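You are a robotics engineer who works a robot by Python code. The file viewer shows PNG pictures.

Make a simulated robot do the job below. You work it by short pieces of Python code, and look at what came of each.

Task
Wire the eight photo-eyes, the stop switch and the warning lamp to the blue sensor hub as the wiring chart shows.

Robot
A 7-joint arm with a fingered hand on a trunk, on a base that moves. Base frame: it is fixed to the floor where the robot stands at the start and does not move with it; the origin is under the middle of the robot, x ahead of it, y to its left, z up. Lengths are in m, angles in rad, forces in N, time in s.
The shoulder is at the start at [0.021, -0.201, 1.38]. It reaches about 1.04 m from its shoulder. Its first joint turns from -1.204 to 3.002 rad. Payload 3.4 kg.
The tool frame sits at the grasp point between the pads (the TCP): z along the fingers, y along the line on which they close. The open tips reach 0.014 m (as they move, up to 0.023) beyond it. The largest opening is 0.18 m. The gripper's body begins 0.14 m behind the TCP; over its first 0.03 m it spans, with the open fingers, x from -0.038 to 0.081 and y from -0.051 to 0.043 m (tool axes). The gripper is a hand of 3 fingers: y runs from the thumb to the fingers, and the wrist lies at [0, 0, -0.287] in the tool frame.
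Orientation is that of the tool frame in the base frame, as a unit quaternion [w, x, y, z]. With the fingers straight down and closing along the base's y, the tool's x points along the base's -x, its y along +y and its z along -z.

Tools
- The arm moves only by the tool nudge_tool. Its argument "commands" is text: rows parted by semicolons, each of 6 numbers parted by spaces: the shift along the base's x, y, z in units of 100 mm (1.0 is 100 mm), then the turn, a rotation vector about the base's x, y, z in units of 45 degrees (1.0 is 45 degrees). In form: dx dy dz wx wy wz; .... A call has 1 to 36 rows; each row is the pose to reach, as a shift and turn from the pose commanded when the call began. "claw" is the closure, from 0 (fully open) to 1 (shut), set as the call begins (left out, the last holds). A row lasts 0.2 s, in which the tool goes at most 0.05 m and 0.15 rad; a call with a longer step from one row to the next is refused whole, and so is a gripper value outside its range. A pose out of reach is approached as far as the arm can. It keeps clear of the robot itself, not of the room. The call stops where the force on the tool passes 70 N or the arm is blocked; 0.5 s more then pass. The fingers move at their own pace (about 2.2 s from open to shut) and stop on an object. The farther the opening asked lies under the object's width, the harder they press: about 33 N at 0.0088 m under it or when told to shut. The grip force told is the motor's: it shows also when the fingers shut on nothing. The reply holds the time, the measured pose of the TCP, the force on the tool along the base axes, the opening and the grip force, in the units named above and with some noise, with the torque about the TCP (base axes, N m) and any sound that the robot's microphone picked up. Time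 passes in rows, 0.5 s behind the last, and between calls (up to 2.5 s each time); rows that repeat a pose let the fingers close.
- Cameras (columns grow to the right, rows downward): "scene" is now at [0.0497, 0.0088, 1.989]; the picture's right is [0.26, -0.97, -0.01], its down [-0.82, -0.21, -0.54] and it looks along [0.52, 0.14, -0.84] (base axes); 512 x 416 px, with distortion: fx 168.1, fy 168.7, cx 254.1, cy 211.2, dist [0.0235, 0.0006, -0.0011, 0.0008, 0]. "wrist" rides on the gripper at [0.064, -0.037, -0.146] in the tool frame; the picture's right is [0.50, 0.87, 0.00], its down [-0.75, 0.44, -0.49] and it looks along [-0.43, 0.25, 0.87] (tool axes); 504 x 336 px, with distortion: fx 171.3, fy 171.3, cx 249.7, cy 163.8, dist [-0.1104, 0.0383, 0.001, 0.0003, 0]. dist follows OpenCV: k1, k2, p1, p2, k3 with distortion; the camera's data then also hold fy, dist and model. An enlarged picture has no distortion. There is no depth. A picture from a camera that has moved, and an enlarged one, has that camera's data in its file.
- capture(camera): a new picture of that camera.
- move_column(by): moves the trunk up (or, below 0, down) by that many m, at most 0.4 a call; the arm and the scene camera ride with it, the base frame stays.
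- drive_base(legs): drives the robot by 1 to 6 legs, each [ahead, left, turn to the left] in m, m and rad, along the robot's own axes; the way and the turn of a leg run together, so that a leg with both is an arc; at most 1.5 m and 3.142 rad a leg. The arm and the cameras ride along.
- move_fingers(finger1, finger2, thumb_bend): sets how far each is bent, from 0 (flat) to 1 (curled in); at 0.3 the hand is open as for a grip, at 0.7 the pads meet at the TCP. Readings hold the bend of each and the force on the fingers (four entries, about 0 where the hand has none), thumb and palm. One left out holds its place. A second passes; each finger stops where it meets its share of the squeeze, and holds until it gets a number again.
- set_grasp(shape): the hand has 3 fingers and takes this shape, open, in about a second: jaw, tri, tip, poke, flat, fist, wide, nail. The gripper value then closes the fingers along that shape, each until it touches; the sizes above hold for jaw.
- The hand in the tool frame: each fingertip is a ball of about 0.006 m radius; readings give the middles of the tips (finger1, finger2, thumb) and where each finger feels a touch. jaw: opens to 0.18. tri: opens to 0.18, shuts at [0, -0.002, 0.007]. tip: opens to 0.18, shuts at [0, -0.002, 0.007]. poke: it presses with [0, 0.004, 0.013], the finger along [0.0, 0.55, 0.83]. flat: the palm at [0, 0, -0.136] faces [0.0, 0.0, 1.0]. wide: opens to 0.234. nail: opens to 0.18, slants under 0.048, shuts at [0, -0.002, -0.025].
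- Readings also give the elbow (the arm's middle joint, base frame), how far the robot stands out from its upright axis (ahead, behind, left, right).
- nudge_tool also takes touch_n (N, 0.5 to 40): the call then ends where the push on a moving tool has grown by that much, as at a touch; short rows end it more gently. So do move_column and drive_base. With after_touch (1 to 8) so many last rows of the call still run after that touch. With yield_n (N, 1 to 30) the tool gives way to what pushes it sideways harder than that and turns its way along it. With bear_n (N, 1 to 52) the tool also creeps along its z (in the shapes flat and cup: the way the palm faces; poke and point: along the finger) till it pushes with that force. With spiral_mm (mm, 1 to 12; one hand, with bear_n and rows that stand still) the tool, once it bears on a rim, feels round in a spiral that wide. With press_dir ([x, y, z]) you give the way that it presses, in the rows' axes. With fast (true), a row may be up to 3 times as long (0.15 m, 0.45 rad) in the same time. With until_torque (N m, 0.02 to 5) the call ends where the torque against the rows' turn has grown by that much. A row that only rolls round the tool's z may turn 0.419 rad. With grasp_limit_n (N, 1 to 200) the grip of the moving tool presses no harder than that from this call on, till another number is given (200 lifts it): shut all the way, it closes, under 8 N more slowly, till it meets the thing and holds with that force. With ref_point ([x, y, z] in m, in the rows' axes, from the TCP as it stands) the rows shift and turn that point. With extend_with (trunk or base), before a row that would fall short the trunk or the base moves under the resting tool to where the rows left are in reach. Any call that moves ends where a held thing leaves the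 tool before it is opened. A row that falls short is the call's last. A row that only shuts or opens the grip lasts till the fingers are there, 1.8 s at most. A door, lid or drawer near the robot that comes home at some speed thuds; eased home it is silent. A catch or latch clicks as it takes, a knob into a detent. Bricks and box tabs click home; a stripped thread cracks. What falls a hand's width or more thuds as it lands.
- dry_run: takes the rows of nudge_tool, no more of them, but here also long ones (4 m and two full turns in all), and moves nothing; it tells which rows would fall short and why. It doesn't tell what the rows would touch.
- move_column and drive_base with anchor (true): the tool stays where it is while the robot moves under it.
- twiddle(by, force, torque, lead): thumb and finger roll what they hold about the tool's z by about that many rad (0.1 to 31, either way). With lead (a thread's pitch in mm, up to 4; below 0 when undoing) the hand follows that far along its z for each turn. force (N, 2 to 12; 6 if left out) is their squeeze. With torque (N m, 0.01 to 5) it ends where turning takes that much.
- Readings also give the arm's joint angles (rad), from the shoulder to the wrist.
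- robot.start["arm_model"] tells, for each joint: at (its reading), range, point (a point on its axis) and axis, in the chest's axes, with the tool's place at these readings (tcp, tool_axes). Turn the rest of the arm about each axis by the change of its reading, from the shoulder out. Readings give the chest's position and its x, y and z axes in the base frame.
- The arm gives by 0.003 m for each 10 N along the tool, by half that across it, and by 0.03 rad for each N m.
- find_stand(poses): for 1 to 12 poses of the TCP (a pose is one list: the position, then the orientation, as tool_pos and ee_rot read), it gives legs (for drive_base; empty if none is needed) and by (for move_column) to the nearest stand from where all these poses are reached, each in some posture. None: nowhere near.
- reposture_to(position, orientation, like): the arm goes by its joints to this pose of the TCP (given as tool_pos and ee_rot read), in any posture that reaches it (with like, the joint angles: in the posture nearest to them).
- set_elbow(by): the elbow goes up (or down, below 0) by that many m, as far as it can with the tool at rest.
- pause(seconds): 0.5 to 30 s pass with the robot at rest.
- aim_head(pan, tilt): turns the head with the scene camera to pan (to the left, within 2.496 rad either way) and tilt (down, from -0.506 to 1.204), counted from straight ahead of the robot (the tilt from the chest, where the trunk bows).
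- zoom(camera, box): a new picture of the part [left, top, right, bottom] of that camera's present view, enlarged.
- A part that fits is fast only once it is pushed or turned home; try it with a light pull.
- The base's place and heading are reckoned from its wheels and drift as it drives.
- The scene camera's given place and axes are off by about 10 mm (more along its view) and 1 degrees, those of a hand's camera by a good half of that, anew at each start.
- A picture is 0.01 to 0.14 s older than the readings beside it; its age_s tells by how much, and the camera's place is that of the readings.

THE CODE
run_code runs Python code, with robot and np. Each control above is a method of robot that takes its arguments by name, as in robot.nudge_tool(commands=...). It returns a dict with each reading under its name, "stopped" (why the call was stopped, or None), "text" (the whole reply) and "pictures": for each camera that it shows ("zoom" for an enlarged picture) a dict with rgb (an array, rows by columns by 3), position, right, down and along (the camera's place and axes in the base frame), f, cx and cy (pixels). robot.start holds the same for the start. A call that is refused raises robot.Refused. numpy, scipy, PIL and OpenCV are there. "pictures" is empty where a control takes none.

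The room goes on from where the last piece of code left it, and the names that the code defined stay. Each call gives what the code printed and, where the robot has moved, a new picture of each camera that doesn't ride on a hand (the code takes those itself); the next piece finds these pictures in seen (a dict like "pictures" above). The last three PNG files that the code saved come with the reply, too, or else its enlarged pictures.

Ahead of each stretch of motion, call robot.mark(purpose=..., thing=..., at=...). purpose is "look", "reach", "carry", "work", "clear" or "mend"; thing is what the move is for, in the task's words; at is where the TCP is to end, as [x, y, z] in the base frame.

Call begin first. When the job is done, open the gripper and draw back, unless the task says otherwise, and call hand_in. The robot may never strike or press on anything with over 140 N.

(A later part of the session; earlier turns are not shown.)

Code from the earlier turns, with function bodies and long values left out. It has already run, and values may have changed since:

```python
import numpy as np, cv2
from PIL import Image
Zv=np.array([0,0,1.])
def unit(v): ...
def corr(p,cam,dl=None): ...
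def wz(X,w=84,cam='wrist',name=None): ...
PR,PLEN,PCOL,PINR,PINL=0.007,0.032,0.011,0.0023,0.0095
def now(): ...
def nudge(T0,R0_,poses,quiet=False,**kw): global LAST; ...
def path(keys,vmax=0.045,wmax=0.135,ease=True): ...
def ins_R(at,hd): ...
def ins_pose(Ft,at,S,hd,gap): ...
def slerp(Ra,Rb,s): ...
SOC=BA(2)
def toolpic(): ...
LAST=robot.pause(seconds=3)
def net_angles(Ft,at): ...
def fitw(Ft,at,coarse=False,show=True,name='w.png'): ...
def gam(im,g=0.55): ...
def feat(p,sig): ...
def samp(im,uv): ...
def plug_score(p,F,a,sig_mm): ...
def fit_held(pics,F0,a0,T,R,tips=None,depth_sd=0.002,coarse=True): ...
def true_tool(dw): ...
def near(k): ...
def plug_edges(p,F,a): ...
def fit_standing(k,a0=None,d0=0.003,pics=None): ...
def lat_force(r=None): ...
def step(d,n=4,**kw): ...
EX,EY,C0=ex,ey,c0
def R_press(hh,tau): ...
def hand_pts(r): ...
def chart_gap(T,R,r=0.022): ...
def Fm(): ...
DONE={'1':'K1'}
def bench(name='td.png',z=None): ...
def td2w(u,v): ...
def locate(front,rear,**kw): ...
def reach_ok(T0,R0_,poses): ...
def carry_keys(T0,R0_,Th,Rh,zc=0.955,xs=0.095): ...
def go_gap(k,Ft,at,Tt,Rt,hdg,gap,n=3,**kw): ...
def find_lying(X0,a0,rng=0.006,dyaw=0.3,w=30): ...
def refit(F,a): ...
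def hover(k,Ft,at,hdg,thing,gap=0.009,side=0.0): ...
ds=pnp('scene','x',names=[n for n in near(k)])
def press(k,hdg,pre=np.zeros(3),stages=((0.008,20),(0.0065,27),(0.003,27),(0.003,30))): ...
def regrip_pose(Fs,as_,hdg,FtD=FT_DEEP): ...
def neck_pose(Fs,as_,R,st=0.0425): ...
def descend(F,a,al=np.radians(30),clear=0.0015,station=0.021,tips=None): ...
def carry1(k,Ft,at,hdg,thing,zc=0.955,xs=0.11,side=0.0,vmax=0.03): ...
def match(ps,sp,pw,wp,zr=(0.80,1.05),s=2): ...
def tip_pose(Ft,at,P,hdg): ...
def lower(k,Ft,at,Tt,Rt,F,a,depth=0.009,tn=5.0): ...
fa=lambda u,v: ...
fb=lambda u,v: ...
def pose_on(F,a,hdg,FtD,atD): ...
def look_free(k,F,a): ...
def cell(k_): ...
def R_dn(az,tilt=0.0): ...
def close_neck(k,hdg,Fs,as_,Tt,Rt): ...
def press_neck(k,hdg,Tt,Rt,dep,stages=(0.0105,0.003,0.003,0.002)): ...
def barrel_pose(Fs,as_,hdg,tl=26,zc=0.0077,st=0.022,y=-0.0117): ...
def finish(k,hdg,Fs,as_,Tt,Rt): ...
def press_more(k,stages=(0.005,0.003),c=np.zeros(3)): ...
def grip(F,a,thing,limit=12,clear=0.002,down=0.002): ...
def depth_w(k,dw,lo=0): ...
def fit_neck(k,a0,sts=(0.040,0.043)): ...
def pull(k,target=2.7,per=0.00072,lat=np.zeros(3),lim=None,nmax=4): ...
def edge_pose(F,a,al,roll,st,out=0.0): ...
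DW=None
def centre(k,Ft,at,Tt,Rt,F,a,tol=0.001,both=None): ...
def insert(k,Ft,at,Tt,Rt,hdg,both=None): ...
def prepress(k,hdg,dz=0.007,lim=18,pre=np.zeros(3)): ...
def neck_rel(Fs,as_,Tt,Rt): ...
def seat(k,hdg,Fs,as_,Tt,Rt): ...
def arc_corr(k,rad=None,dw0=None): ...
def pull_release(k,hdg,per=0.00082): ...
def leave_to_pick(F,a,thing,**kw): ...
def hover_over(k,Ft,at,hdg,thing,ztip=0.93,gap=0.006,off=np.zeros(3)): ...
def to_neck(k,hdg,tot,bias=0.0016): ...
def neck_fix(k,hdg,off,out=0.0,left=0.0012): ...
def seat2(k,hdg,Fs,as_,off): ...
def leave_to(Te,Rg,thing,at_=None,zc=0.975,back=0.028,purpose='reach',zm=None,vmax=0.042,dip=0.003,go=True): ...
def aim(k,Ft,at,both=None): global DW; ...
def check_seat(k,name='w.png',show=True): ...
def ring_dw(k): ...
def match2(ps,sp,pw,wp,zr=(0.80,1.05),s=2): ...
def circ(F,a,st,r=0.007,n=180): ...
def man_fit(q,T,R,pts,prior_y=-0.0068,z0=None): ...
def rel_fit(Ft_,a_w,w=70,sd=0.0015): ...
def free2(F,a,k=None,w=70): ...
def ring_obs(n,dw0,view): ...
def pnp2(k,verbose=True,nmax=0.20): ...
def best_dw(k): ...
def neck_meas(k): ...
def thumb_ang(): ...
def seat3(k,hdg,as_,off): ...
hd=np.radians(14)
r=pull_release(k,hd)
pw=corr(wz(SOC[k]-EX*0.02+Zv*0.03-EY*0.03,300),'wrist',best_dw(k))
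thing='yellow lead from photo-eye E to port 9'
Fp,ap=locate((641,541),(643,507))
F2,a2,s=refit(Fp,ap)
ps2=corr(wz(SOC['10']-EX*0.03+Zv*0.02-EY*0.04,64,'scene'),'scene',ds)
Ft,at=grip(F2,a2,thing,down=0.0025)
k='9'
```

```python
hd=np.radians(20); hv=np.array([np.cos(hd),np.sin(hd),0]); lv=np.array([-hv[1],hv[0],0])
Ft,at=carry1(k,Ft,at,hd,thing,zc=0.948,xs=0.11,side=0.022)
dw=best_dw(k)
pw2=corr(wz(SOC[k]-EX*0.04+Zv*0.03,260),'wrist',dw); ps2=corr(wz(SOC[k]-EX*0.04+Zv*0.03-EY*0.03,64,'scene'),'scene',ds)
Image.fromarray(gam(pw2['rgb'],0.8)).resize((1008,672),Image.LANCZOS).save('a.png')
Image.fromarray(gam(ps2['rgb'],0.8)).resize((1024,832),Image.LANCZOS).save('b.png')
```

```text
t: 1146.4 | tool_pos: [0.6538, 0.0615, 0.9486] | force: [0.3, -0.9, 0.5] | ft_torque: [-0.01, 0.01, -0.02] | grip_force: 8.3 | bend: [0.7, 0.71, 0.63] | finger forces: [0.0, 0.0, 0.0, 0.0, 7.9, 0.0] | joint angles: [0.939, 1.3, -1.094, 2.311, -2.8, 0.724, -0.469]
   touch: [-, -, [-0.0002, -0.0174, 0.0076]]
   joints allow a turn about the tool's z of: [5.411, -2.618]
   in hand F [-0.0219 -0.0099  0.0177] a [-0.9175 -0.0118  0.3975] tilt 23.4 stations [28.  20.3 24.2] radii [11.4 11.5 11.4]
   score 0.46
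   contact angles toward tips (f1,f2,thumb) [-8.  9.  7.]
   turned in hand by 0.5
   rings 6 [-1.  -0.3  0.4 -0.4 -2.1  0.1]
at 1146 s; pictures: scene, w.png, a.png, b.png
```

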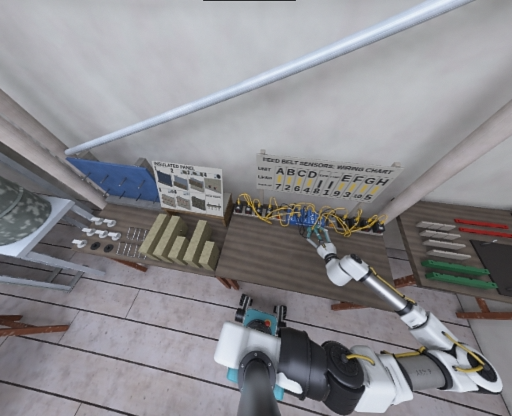

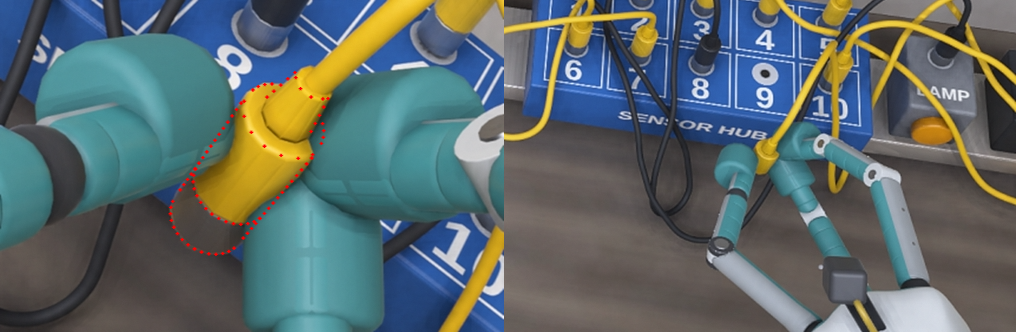

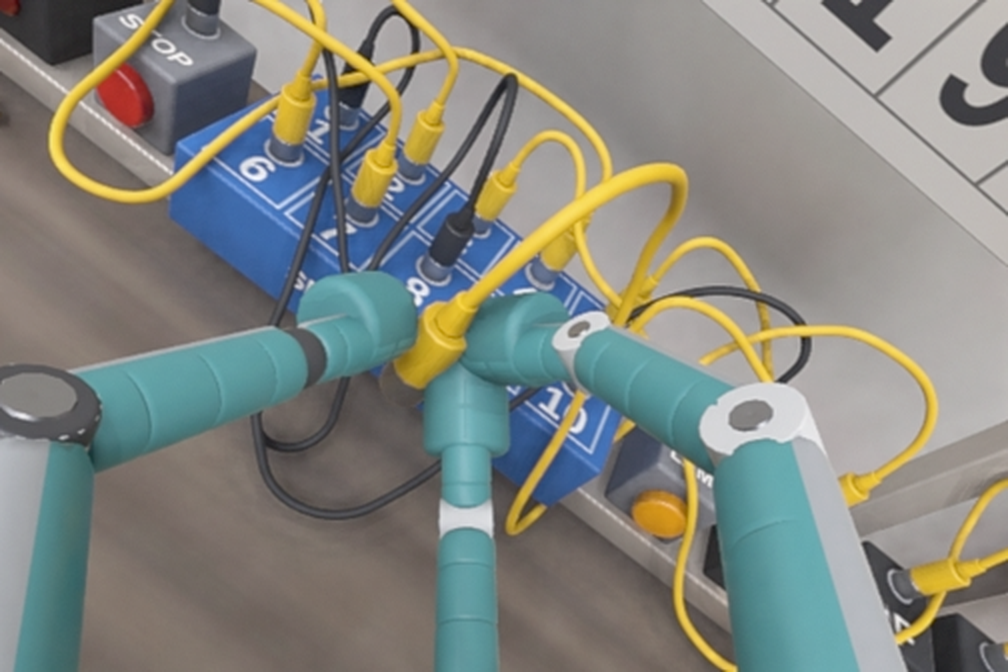

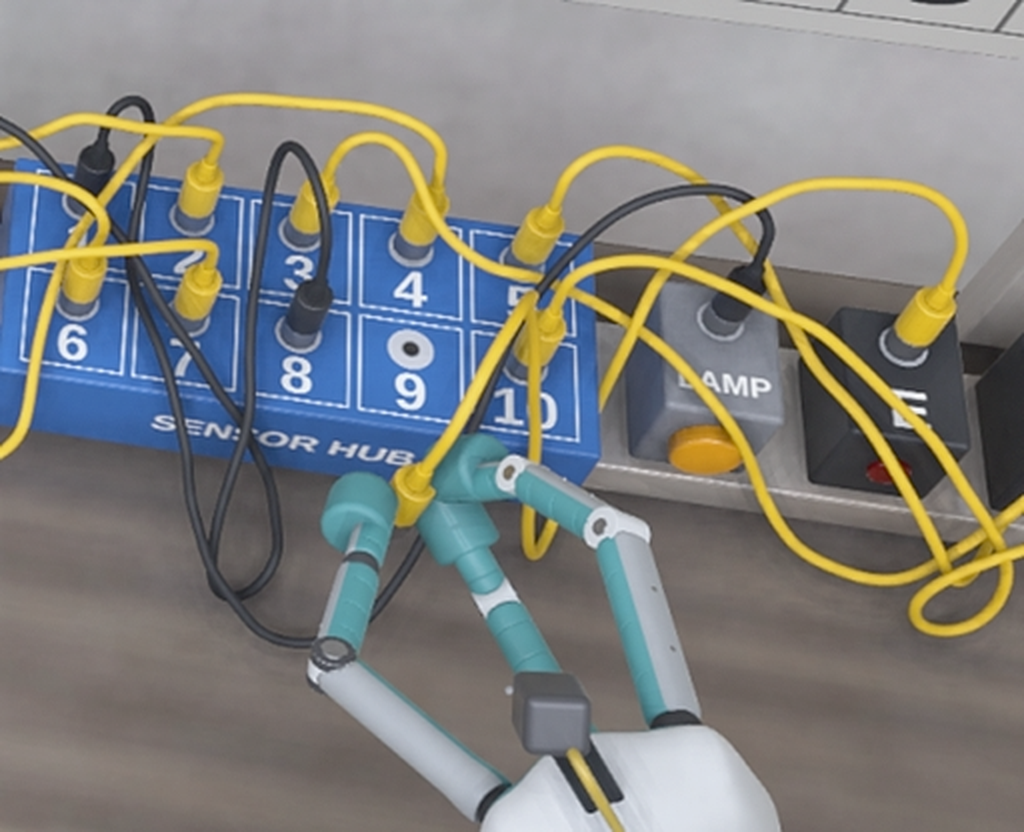

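```python
T0,R0_=now(); Th,Rh=ins_pose(Ft,at,SOC[k],hd,0.007)
m1=Th+np.array([-0.07,0.012,0.028]); m2=Th+np.array([-0.034,0.005,0.013])
poses=path([(T0,R0_),(m1,slerp(R0_,Rh,0.7)),(m2,Rh)],vmax=0.02,wmax=0.08)
print([((p_[0]+p_[1]@(Ft+at*PINL))).round(3) for p_ in poses])
assert reach_ok(T0,R0_,poses+[(Th,Rh)])
robot.mark(purpose='carry',thing=thing,at=Th.tolist())
nudge(T0,R0_,poses)
F1_,a1_,T,R,im=fitw(Ft,at,show=False); print('turned',np.degrees(np.arccos(min(1,a1_@at))).round(1)); Ft,at=F1_,a1_
Image.fromarray(im).save('w.png')
dw=best_dw(k)
pw2=corr(wz(SOC[k]-EX*0.02+Zv*0.04,240),'wrist',dw); ps2=corr(wz(SOC[k]-EX*0.02+Zv*0.03-EY*0.02,44,'scene'),'scene',ds)
Image.fromarray(gam(pw2['rgb'],0.8)).resize((1008,672),Image.LANCZOS).save('a.png')
Image.fromarray(gam(ps2['rgb'],0.8)).resize((1024,832),Image.LANCZOS).save('b.png')
```

```text
[array([0.667, 0.073, 0.91 ]), array([0.684, 0.073, 0.904]), array([0.701, 0.073, 0.898]), array([0.718, 0.071, 0.892]), array([0.729, 0.068, 0.887]), array([0.735, 0.066, 0.884])]
t: 1148.0 | tool_pos: [0.7296, 0.0554, 0.9206] | force: [0.2, 0.5, 0.1] | ft_torque: [0.01, 0.0, 0.0] | grip_force: 8.5 | bend: [0.7, 0.71, 0.63] | finger forces: [0.0, 0.0, 0.0, 0.1, 7.9, 0.0] | joint angles: [1.012, 1.171, -1.171, 2.037, -2.74, 0.586, -0.592]
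   touch: [-, -, [0.0, -0.0172, 0.007]]
   joints allow a turn about the tool's z of: [5.585, -2.618]
   in hand F [-0.0221 -0.0098  0.0183] a [-0.9196 -0.0155  0.3925] tilt 23.1 stations [28.4 20.7 24.6] radii [11.1 11.4 11.7]
   score 0.54
   contact angles toward tips (f1,f2,thumb) [-4. 13. 11.]
turned 0.3
   rings 7 [-1.2 -0.1 -0.   0.1 -0.8  0.2]
at 1148 s; pictures: scene, w.png, a.png, b.png
```

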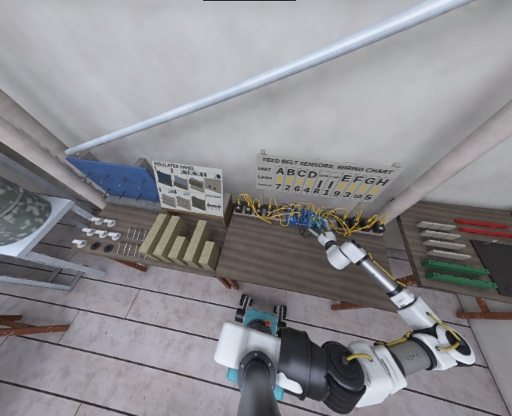

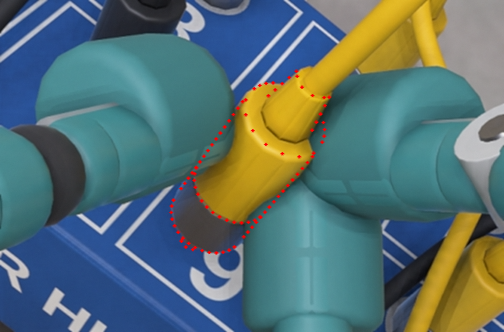

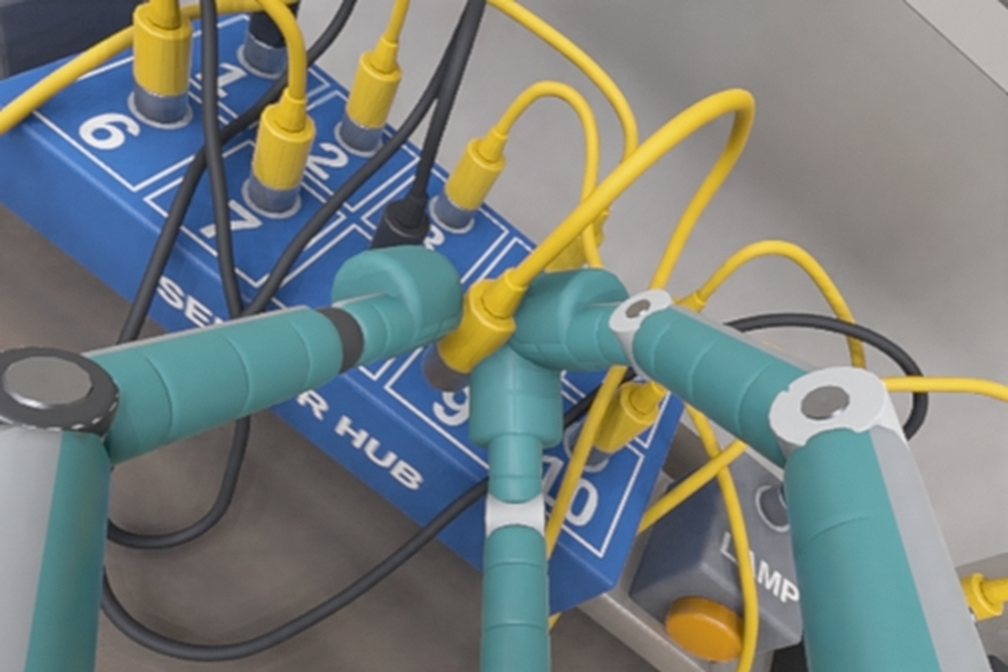

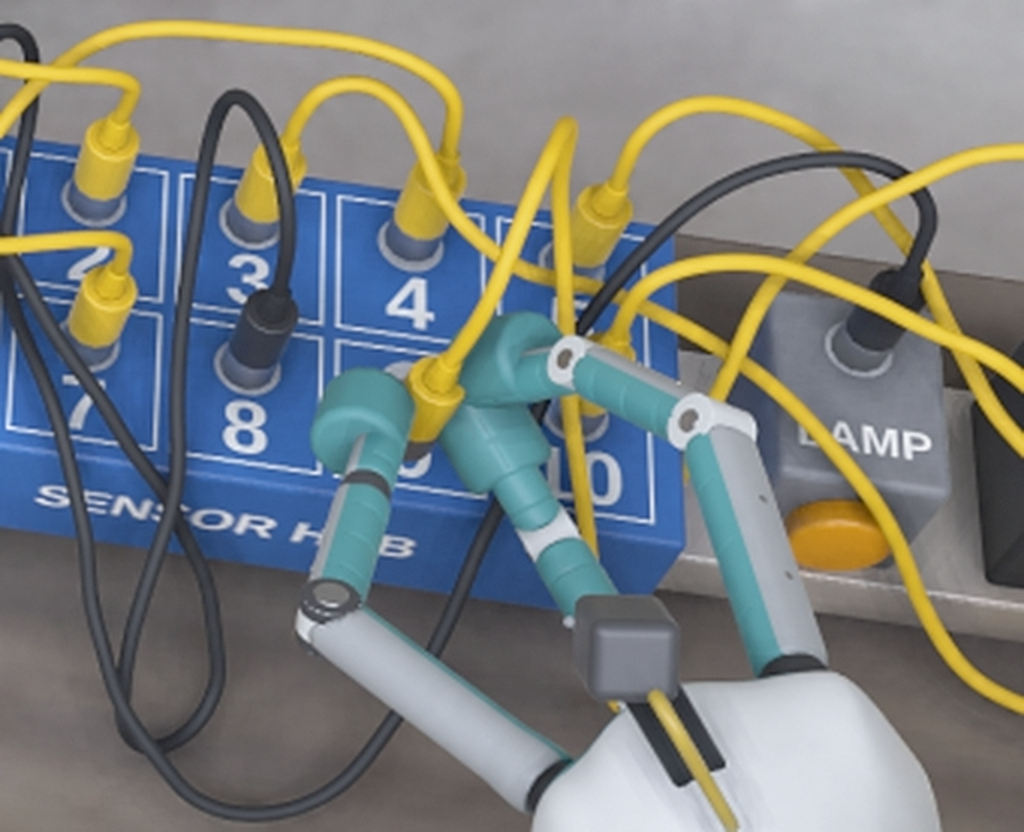

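```python
T0,R0_=now(); Th,Rh=ins_pose(Ft,at,SOC[k],hd,0.007)
poses=[(T0+(Th-T0)*np.array([s_,s_,sz]),slerp(R0_,Rh,s_)) for s_,sz in ((0.4,0.3),(0.75,0.65),(0.93,0.9),(1,1))]
assert reach_ok(T0,R0_,poses)
nudge(T0,R0_,poses)
Ft,at,Tt,Rt,F,a=aim(k,Ft,at); net_angles(Ft,at)
pw2=corr(wz(SOC[k]+Zv*0.03,200),'wrist',DW); ps2=corr(wz(SOC[k]+Zv*0.04,36,'scene'),'scene',ds)
Image.fromarray(gam(pw2['rgb'],0.8)).resize((1008,672),Image.LANCZOS).save('a.png')
Image.fromarray(gam(ps2['rgb'],0.8)).resize((1024,832),Image.LANCZOS).save('b.png')
```

```text
t: 1149.1 | tool_pos: [0.7634, 0.0494, 0.9083] | force: [-0.2, 0.4, 0.3] | ft_torque: [-0.01, -0.02, 0.01] | grip_force: 8.9 | bend: [0.7, 0.71, 0.63] | finger forces: [0.0, 0.0, 0.0, 0.0, 7.8, 0.0] | joint angles: [1.044, 1.121, -1.204, 1.906, -2.683, 0.506, -0.667]
   touch: [-, -, [-0.0003, -0.017, 0.0063]]
   joints allow a turn about the tool's z of: [5.76, -2.618]
   rings 6 [-1.1 -0.5  1.1  0.9 -1.3  0.2]
   wrist only: tip-hole [-0.4  0.6  6.7] axis [-0.001 -0.011 -1.   ] score 0.5
   in hand F [-0.0222 -0.0094  0.0187] a [-0.9206 -0.0013  0.3905] tilt 23.0 stations [28.5 20.8 25. ] radii [11.1 11.4 11.8]
   contact angles toward tips (f1,f2,thumb) [-2. 14. 13.]
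at 1149 s; pictures: scene, w.png, a.png, b.png
```

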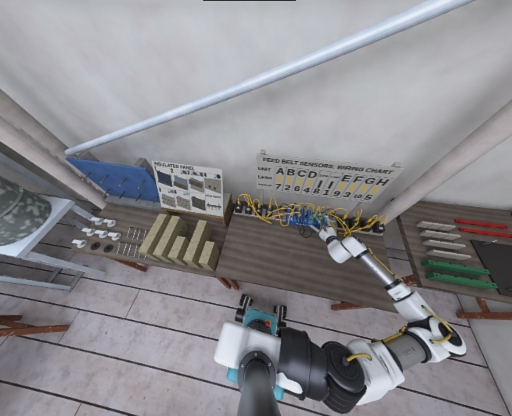

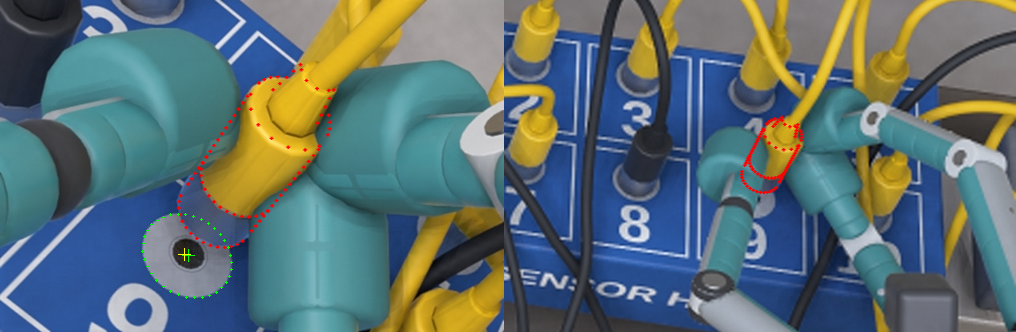

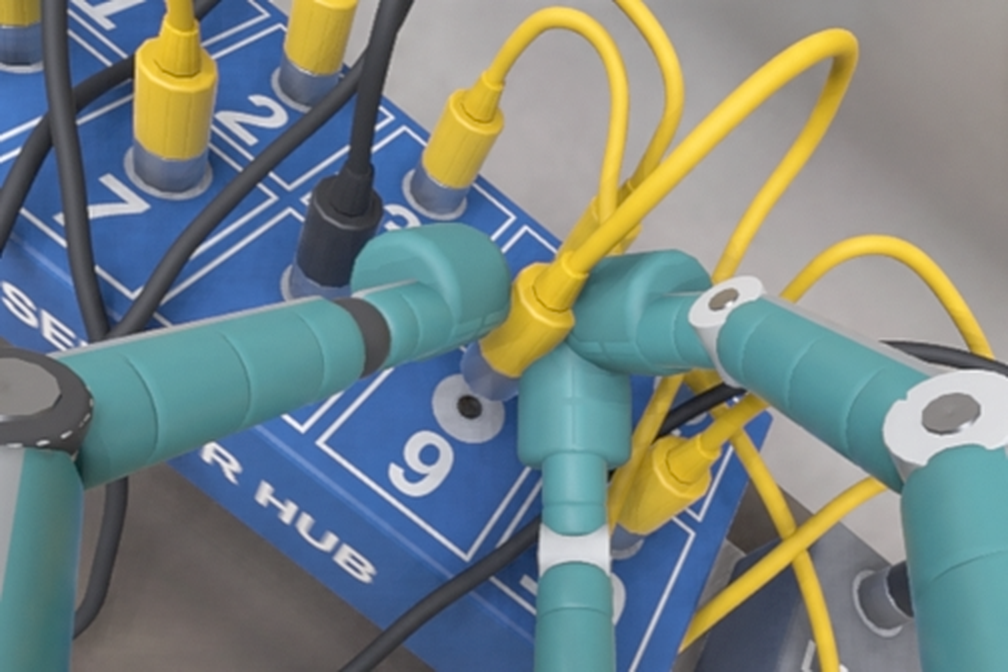

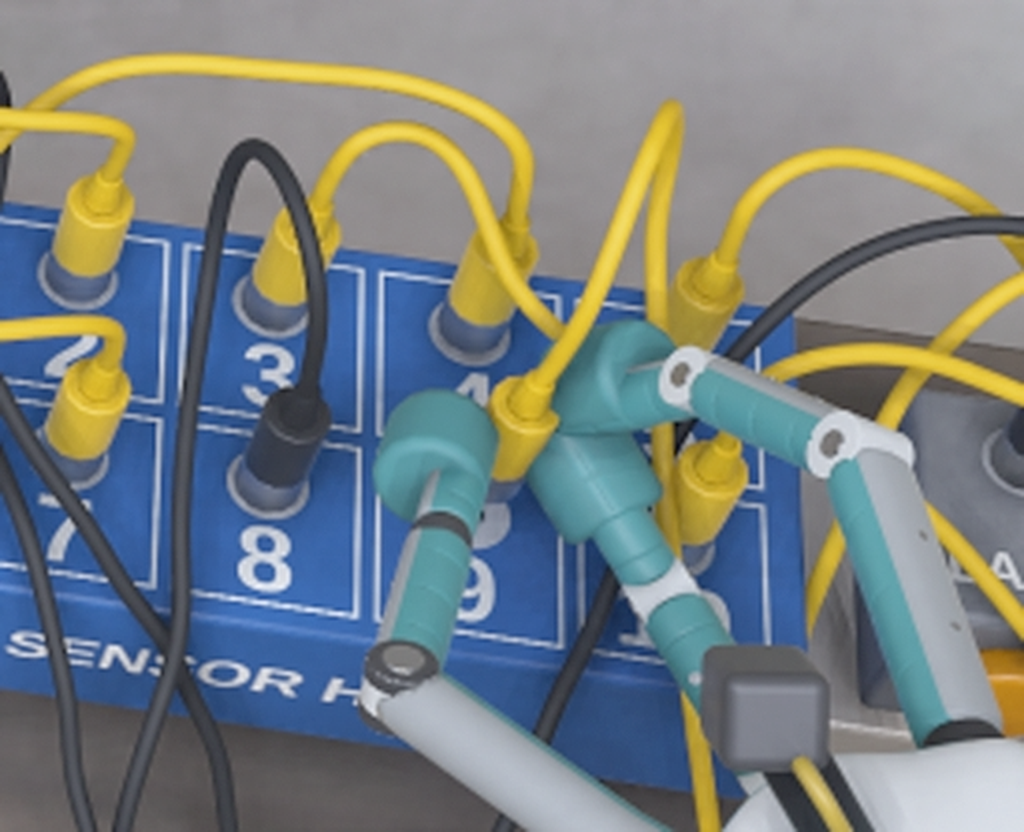

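```python
print(k,np.degrees(hd),now()[0],LAST['t'] if 't' in LAST else None,LAST['finger forces'],sorted(DONE))
Ft,at,Tt,Rt,F,a=aim(k,Ft,at); net_angles(Ft,at)
```

```text
9 20.0 [0.7633 0.0492 0.9095] 1149.1 [0.0, 0.0, 0.0, 0.0, 7.8, 0.0] ['1', '10', '2', '3', '4', '5', '6', '7', '8', 'A', 'B', 'C', 'D', 'E', 'F', 'G', 'H', 'LAMP', 'STOP']
   rings 6 [-1.1 -0.5  1.   0.9 -1.2  0.1]
   wrist only: tip-hole [-0.4  0.6  6.6] axis [-0.002 -0.011 -1.   ] score 0.5
   in hand F [-0.0223 -0.0094  0.0188] a [-0.9208 -0.001   0.39  ] tilt 23.0 stations [28.6 20.9 25.1] radii [11.  11.4 11.9]
   contact angles toward tips (f1,f2,thumb) [-2. 15. 13.]
at 1149 s; pictures: w.png
```

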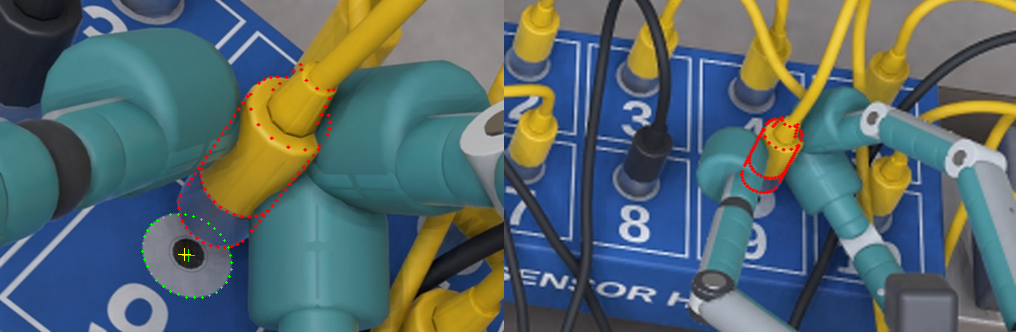

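```python
Fs,as_,dep,Tt,Rt=insert(k,Ft,at,Tt,Rt,hd)
pw2=corr(wz(SOC[k]+Zv*0.02-EY*0.015,150),'wrist',DW)
Image.fromarray(gam(pw2['rgb'],0.8)).resize((1008,672),Image.LANCZOS).save('a.png')
```

```text
rings 6 [-1.7 -1.1 -0.2  0.9 -2.1  1.2]
   wrist only: tip-hole [0.7 0.6 1.3] axis [-0.001  0.01  -1.   ] score 0.5
   in hand F [-0.0222 -0.0098  0.0189] a [-0.9195 -0.0189  0.3928] tilt 23.1 stations [28.8 21.1 24.9] radii [11.  11.5 11.9]
   contact angles toward tips (f1,f2,thumb) [-2. 15. 13.]
stopped: stopped in row 4: the force on the tool changed by as much as was asked; the commanded pose now lies on the row's line, as far along as the tool got | t: 1151.4 | tool_pos: [0.7617, 0.0508, 0.8995] | force: [-0.5, 1.4, 0.8] | ft_torque: [-0.04, 0.01, 0.05] | grip_force: 11.8 | bend: [0.7, 0.71, 0.63] | finger forces: [0.0, 0.0, 0.1, 0.0, 10.9, 0.0] | joint angles: [0.998, 1.11, -1.175, 1.909, -2.742, 0.515, -0.623]
   touch: [-, -, [0.0001, -0.0171, 0.007]]
   joints allow a turn about the tool's z of: [5.76, -2.618]
   stopped in row 4: the force on the tool changed by as much as was asked; the commanded pose now lies on the row's line, as far along as the tool got
   rings 7 [ 0.2 -0.2  0.3  0.6 -3.   1.5]
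   standing in 9 depth mm 3.5 axis [ 0.036  0.005 -0.999] lean 2.1 score [0.48, 0.38]
   in hand F [-0.0219 -0.0093  0.0196] a [-0.9064  0.003   0.4225] tilt 25.0 stations [28.8 22.  24.8] radii [11.2 11.6 10.7]
   contact angles toward tips (f1,f2,thumb) [-3. 15. 13.]
at 1151 s; pictures: scene, w.png, a.png
```

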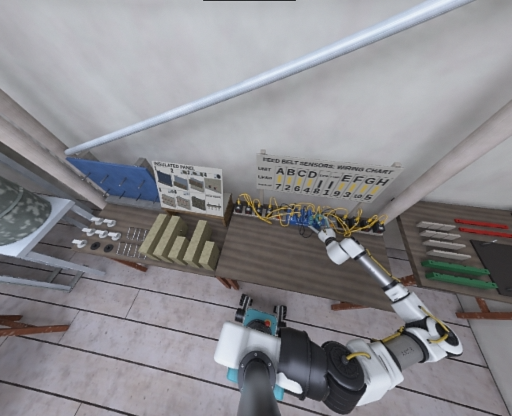

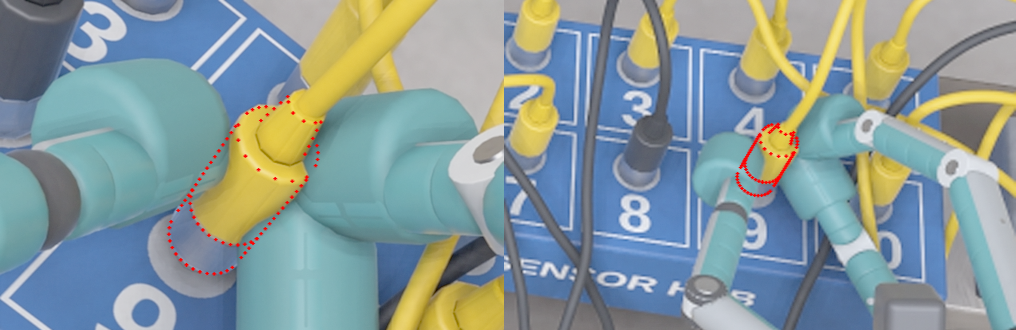

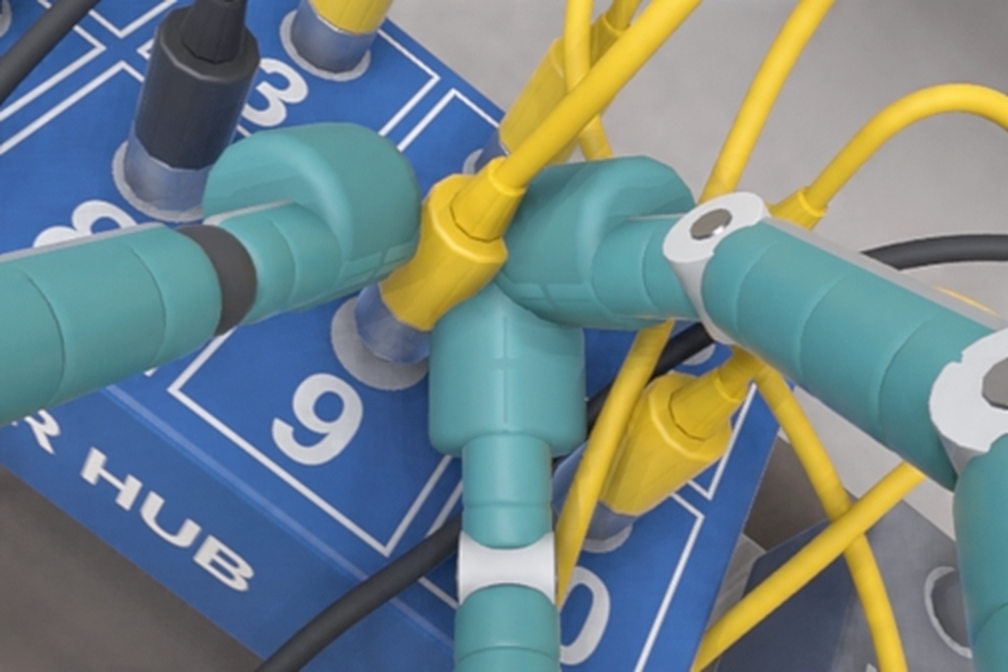

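```python
tot=prepress(k,hd,dz=0.0065,lim=14,pre=np.clip(as_*[1,1,0]*0.02,-0.001,0.001))
Fs,as_,dep,Tt,Rt,off=to_neck(k,hd,tot,bias=0.0005)
```

```text
t: 1152.3 | tool_pos: [0.7614, 0.0496, 0.8975] | force: [-0.5, 0.4, 6.6] | ft_torque: [0.08, -0.01, 0.03] | grip_force: 13.9 | bend: [0.7, 0.71, 0.63] | finger forces: [0.1, 0.1, 0.1, 0.0, 12.7, 0.1] | joint angles: [0.984, 1.105, -1.168, 1.904, -2.759, 0.508, -0.616]
   touch: [-, -, [0.001, -0.0168, 0.0071]]
   joints allow a turn about the tool's z of: [5.76, -2.443]
t: 1154.2 | tool_pos: [0.7624, 0.0501, 0.8979] | force: [0.1, -0.9, 0.7] | mean force: [-0.03, 0.0, 0.62] | ft_torque: [0.03, 0.04, -0.02] | grip_force: 0.0 | bend: [0.7, 0.7, 0.61] | finger forces: [0.1, 0.0, 0.1, 0.0, 0.0, 0.1] | joint angles: [0.993, 1.108, -1.169, 1.908, -2.745, 0.517, -0.625]
   tips [[0.0059, 0.0028, 0.0085], [-0.0054, 0.0032, 0.0085], [0.0002, -0.0255, 0.0068]] gap 0.0149
   rings 6 [-0.1  0.6 -0.3 -0.9 -2.7  1.5]
   standing in 9 depth mm 4.1 axis [ 0.031 -0.054 -0.998] lean 3.6 score [0.63, 0.52]
   in hand F [-0.0218 -0.0093  0.0186] a [-0.9155  0.0543  0.3986] tilt 23.5 stations [28.7 18.3 25.7] radii [13.8 13.8 14.9]
   contact angles toward tips (f1,f2,thumb) [-3. 13. 14.]
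   rings 6 [-0.1 -0.5  1.7  0.4 -1.3 -0.8]
   standing in 9 depth mm 4.0 axis [ 0.048 -0.086 -0.995] lean 5.6 score [0.57, 0.52]
   in hand F [-0.0378 -0.0048  0.0273] a [-0.8634  0.1001  0.4944] tilt 29.6 stations [46.3 36.7 45. ] radii [13.5 11.7 16.3]
   contact angles toward tips (f1,f2,thumb) [-21.   0.  -4.]
   free fit [-0.0376 -0.0052  0.0269] [-0.8683  0.0906  0.4877] 0.61 neck offset tool [ 0.3 -3.2 -1.3] world [-2.1  2.7  0.9]
   neck outward -1.1 left 3.2 up 0.8
at 1155 s; pictures: scene, w.png
```

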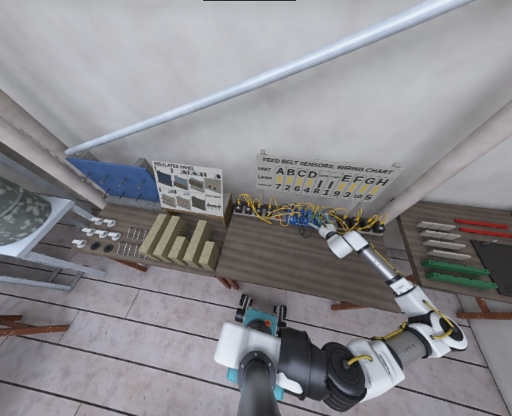

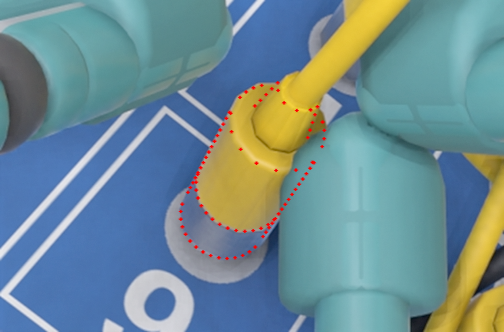

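```python
Fs,as_,dep,Tt,Rt,off=neck_fix(k,hd,off,out=-0.0002,left=0.0033)
```

```text
rings 6 [-0.7 -1.4  0.2  0.6 -1.8  0.6]
   standing in 9 depth mm 3.8 axis [ 0.053 -0.086 -0.995] lean 5.8 score [0.56, 0.49]
   in hand F [-0.0378 -0.0047  0.0285] a [-0.8619  0.0953  0.4981] tilt 29.9 stations [47.  37.5 45.6] radii [12.8 11.7 16.6]
   contact angles toward tips (f1,f2,thumb) [-17.   5.   0.]
   free fit [-0.0378 -0.0051  0.0282] [-0.8683  0.0817  0.4893] 0.61 neck offset tool [ 0.1 -2.8 -0. ] world [-1.   2.6  0.1]
   neck outward -0.1 left 2.8 up 0.0
at 1156 s; pictures: scene, w.png
```

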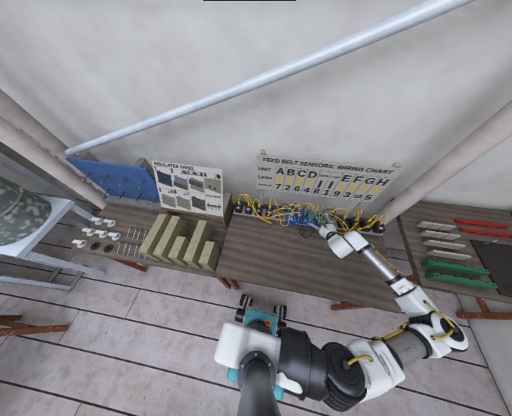

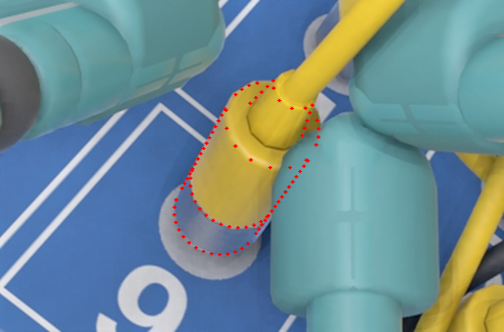

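```python
snap=seat3(k,hd,as_,off)
```

```text
closed [[0.0041, 0.0006, 0.0084], [-0.0033, 0.0009, 0.0079], [-0.0001, -0.0145, 0.0072]] gap 15.4 3.3 [-0.1, -0.5, 0.5] thumb angle 8
   rings 6 [-0.6 -1.2  0.2  0.9 -2.   0.7]
   upright by lean [ 2.  -2.6  0. ] by pose [ 2.  -2.5  0. ]
t: 1159.3 | tool_pos: [0.7641, 0.0519, 0.915] | force: [0.0, 0.2, 8.5] | ft_torque: [0.08, -0.07, 0.0] | grip_force: 10.2 | bend: [0.71, 0.71, 0.66] | finger forces: [0.0, 0.1, 0.0, 0.0, 7.3, 0.1] | joint angles: [1.141, 1.105, -1.258, 1.869, -2.477, 0.572, -0.805]
   touch: [-, -, [0.0002, -0.0099, 0.0068]]
   joints allow a turn about the tool's z of: [5.585, -2.967]
   [[0.0041, 0.0006, 0.0084], [-0.002, 0.0007, 0.0073], [0.0004, -0.0133, 0.0062]] thumb angle 7
t: 1160.1 | tool_pos: [0.763, 0.052, 0.9099] | force: [-0.5, 0.6, 9.5] | ft_torque: [0.08, -0.03, 0.0] | grip_force: 10.4 | bend: [0.71, 0.71, 0.66] | finger forces: [0.0, 0.0, 0.0, 0.0, 7.7, 0.0] | joint angles: [1.131, 1.103, -1.257, 1.866, -2.489, 0.565, -0.799]
   touch: [-, -, [0.0005, -0.0099, 0.007]]
   joints allow a turn about the tool's z of: [5.585, -2.967]
   heard: snap
   [[0.0041, 0.0006, 0.0084], [-0.002, 0.0007, 0.0073], [0.0004, -0.0133, 0.0062]] 12
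   rings 7 [-1.1 -0.4  1.2  0.9 -0.9 -0.3]
   depth 9.7 0.45 [ 0.0071  0.0375 -0.9993]
   SNAP True
at 1160 s; pictures: scene, w.png, s.png
```

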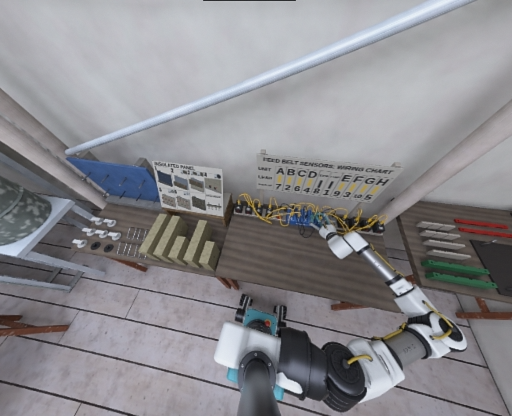

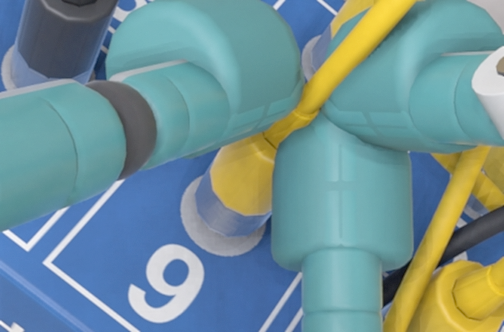

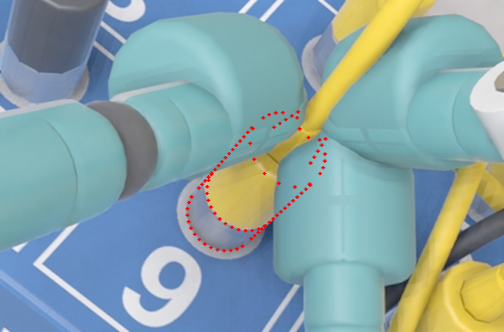

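```python
r=pull_release(k,hd)
print(r[1])
if r[1]>9: DONE[k]='R1'
pw=corr(wz(SOC[k]-EX*0.02+Zv*0.03-EY*0.02,280),'wrist',best_dw(k))
Image.fromarray(gam(pw['rgb'],0.8)).resize((1008,672),Image.LANCZOS).save('a.png')
ps2=corr(wz(SOC[k]-EX*0.02+Zv*0.04,44,'scene'),'scene',ds)
Image.fromarray(gam(ps2['rgb'],0.8)).resize((1024,832),Image.LANCZOS).save('b.png')
```

```text
pull [ 0.4 -0.2 -0.4] [0.4, -0.2, -0.4] [0.7644, 0.0518, 0.9128] 3.9 None
   pull [ 0.03  0.24 -0.17] [0.5, -0.1, -0.2] [0.7641, 0.0529, 0.914] 1.7 None
t: 1164.1 | tool_pos: [0.7625, 0.0526, 0.9164] | force: [0.1, -0.9, 0.2] | mean force: [-0.05, -0.11, -0.08] | ft_torque: [-0.03, -0.01, -0.02] | grip_force: 0.0 | bend: [0.7, 0.7, 0.61] | finger forces: [0.1, 0.1, 0.0, 0.1, 0.1, 0.0] | joint angles: [1.141, 1.107, -1.255, 1.878, -2.47, 0.586, -0.81]
   tips [[0.0062, 0.0036, 0.0069], [-0.0059, 0.0023, 0.0071], [0.0, -0.0276, 0.0064]] gap 0.0156
   rings 6 [-1.3 -0.8  0.1  0.8 -2.   1.6]
   depth 10.1 0.61 [-0.0116 -0.0329 -0.9994]
10.143985317663724
   rings 6 [-1.3 -0.8  0.2  0.8 -2.1  1.5]
at 1164 s; pictures: scene, w.png, a.png, b.png
```

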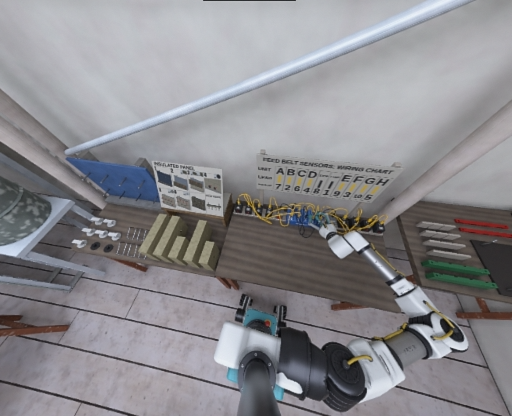

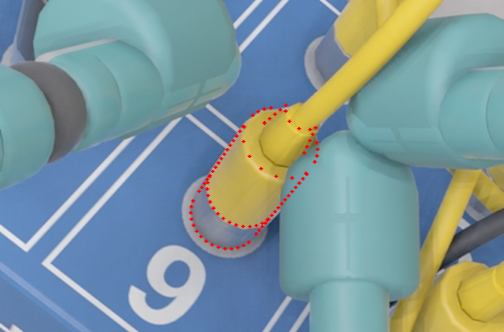

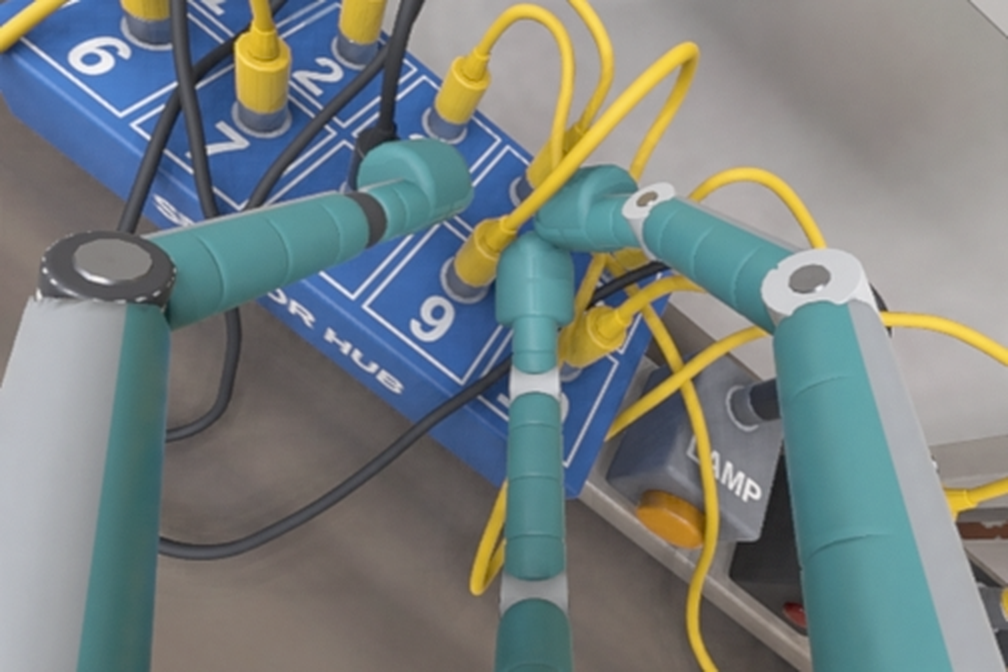

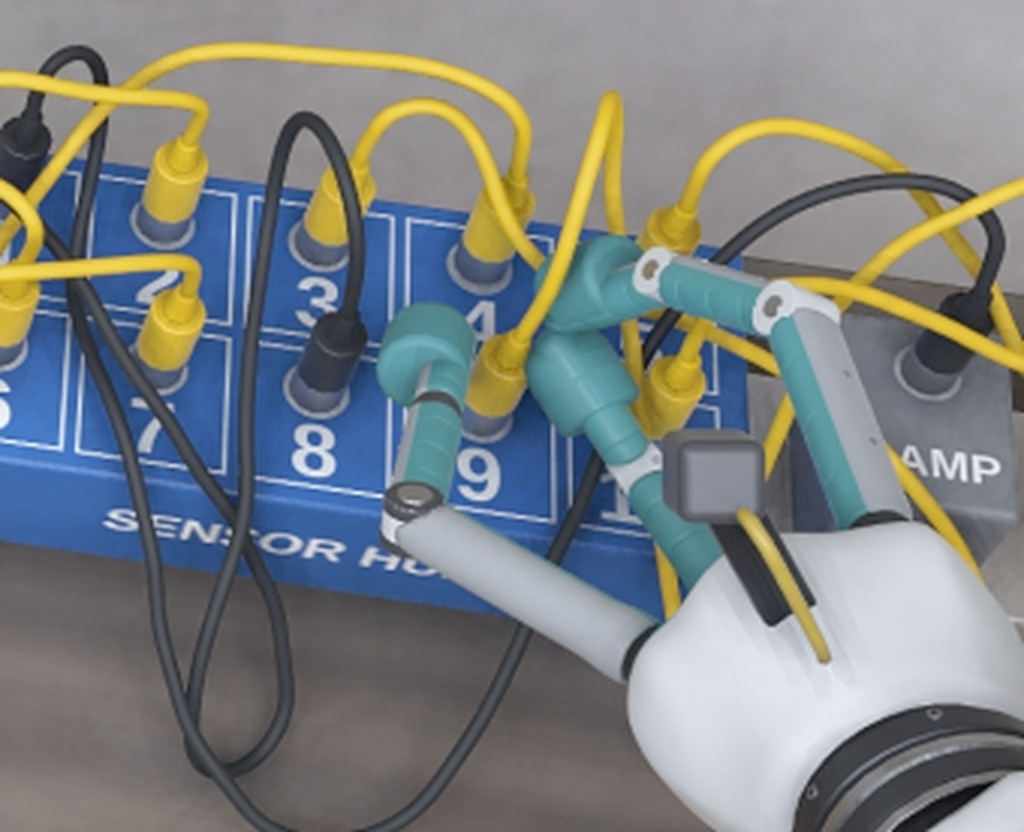

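```python
T0,R0_=now(); hv=unit(R0_[:,2]*[1,1,0]); lv=np.array([-hv[1],hv[0],0])
b1=T0-hv*0.014-lv*0.002; up=T0-hv*0.032-lv*0.002-EX*0.006+Zv*0.008
mid=np.array([0.645,0.025,0.975]); Te=np.array([0.56,0.02,1.03])
poses=[(T0+(b1-T0)*0.4,R0_),(b1,R0_),(up,R0_)]+path([(up,R0_),(mid,R0_)],vmax=0.04)
poses2=path([(mid,R0_),(Te,R0_)],vmax=0.016)
assert reach_ok(T0,R0_,poses+poses2)
robot.mark(purpose='clear',thing='sensor hub and its leads',at=Te.tolist())
nudge(T0,R0_,poses)
assert not LAST['stopped']
T1,R1=now()
nudge(T1,R1,[(T1+(p_-mid),R1) for p_,_ in poses2],claw=0.0)
print(LAST['text'][:600])
bench()
```

```text
t: 1165.9 | tool_pos: [0.6435, 0.0262, 0.9765] | force: [0.2, 0.3, 0.3] | ft_torque: [0.02, 0.0, 0.0] | grip_force: 0.2 | bend: [0.7, 0.7, 0.61] | finger forces: [0.0, 0.0, 0.1, 0.0, 0.1, 0.1] | joint angles: [1.112, 1.419, -1.159, 2.269, -2.426, 0.667, -0.716]
   joints allow a turn about the tool's z of: [3.84, -2.269]
t: 1167.8 | tool_pos: [0.558, 0.0221, 1.0299] | force: [-0.2, -0.4, 0.2] | ft_torque: [0.0, 0.02, 0.03] | grip_force: 0.0 | bend: [0.29, 0.3, 0.29] | finger forces: [0.1, 0.0, 0.0, 0.0, 0.1, 0.0] | joint angles: [1.148, 1.653, -1.08, 2.503, -2.285, 0.688, -0.696]
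   joints allow a turn about the tool's z of: [3.665, -2.269]
t: 1167.8
tool_pos: [0.558, 0.0221, 1.0299]
ee_rot: [-0.087, 0.848, 0.153, 0.5]
force: [-0.2, -0.4, 0.2]
ft_torque: [0.0, 0.02, 0.03]
finger_gap: 0.18
grip_force: 0.0
shape: jaw
bend: [0.29, 0.3, 0.29]
finger forces: [0.1, 0.0, 0.0, 0.0, 0.1, 0.0]
fingertips: [[0.0836, 0.0495, 0.0074], [-0.0826, 0.0494, 0.0077], [0.0, -0.0973, 0.0062]]
joint angles: [1.148, 1.653, -1.08, 2.503, -2.285, 0.688, -0.696]
elbow: [0.1029, -0.339, 1.2253]
joints allow a turn about the tool's z of: [3.665, -2.269]
trunk travel left (down, up): [-0.316, 0.226]
robot x, y, heading: [0.0563, 0.2467, 0.002]
stands out: [0
at 1168 s; pictures: scene, td.png
```

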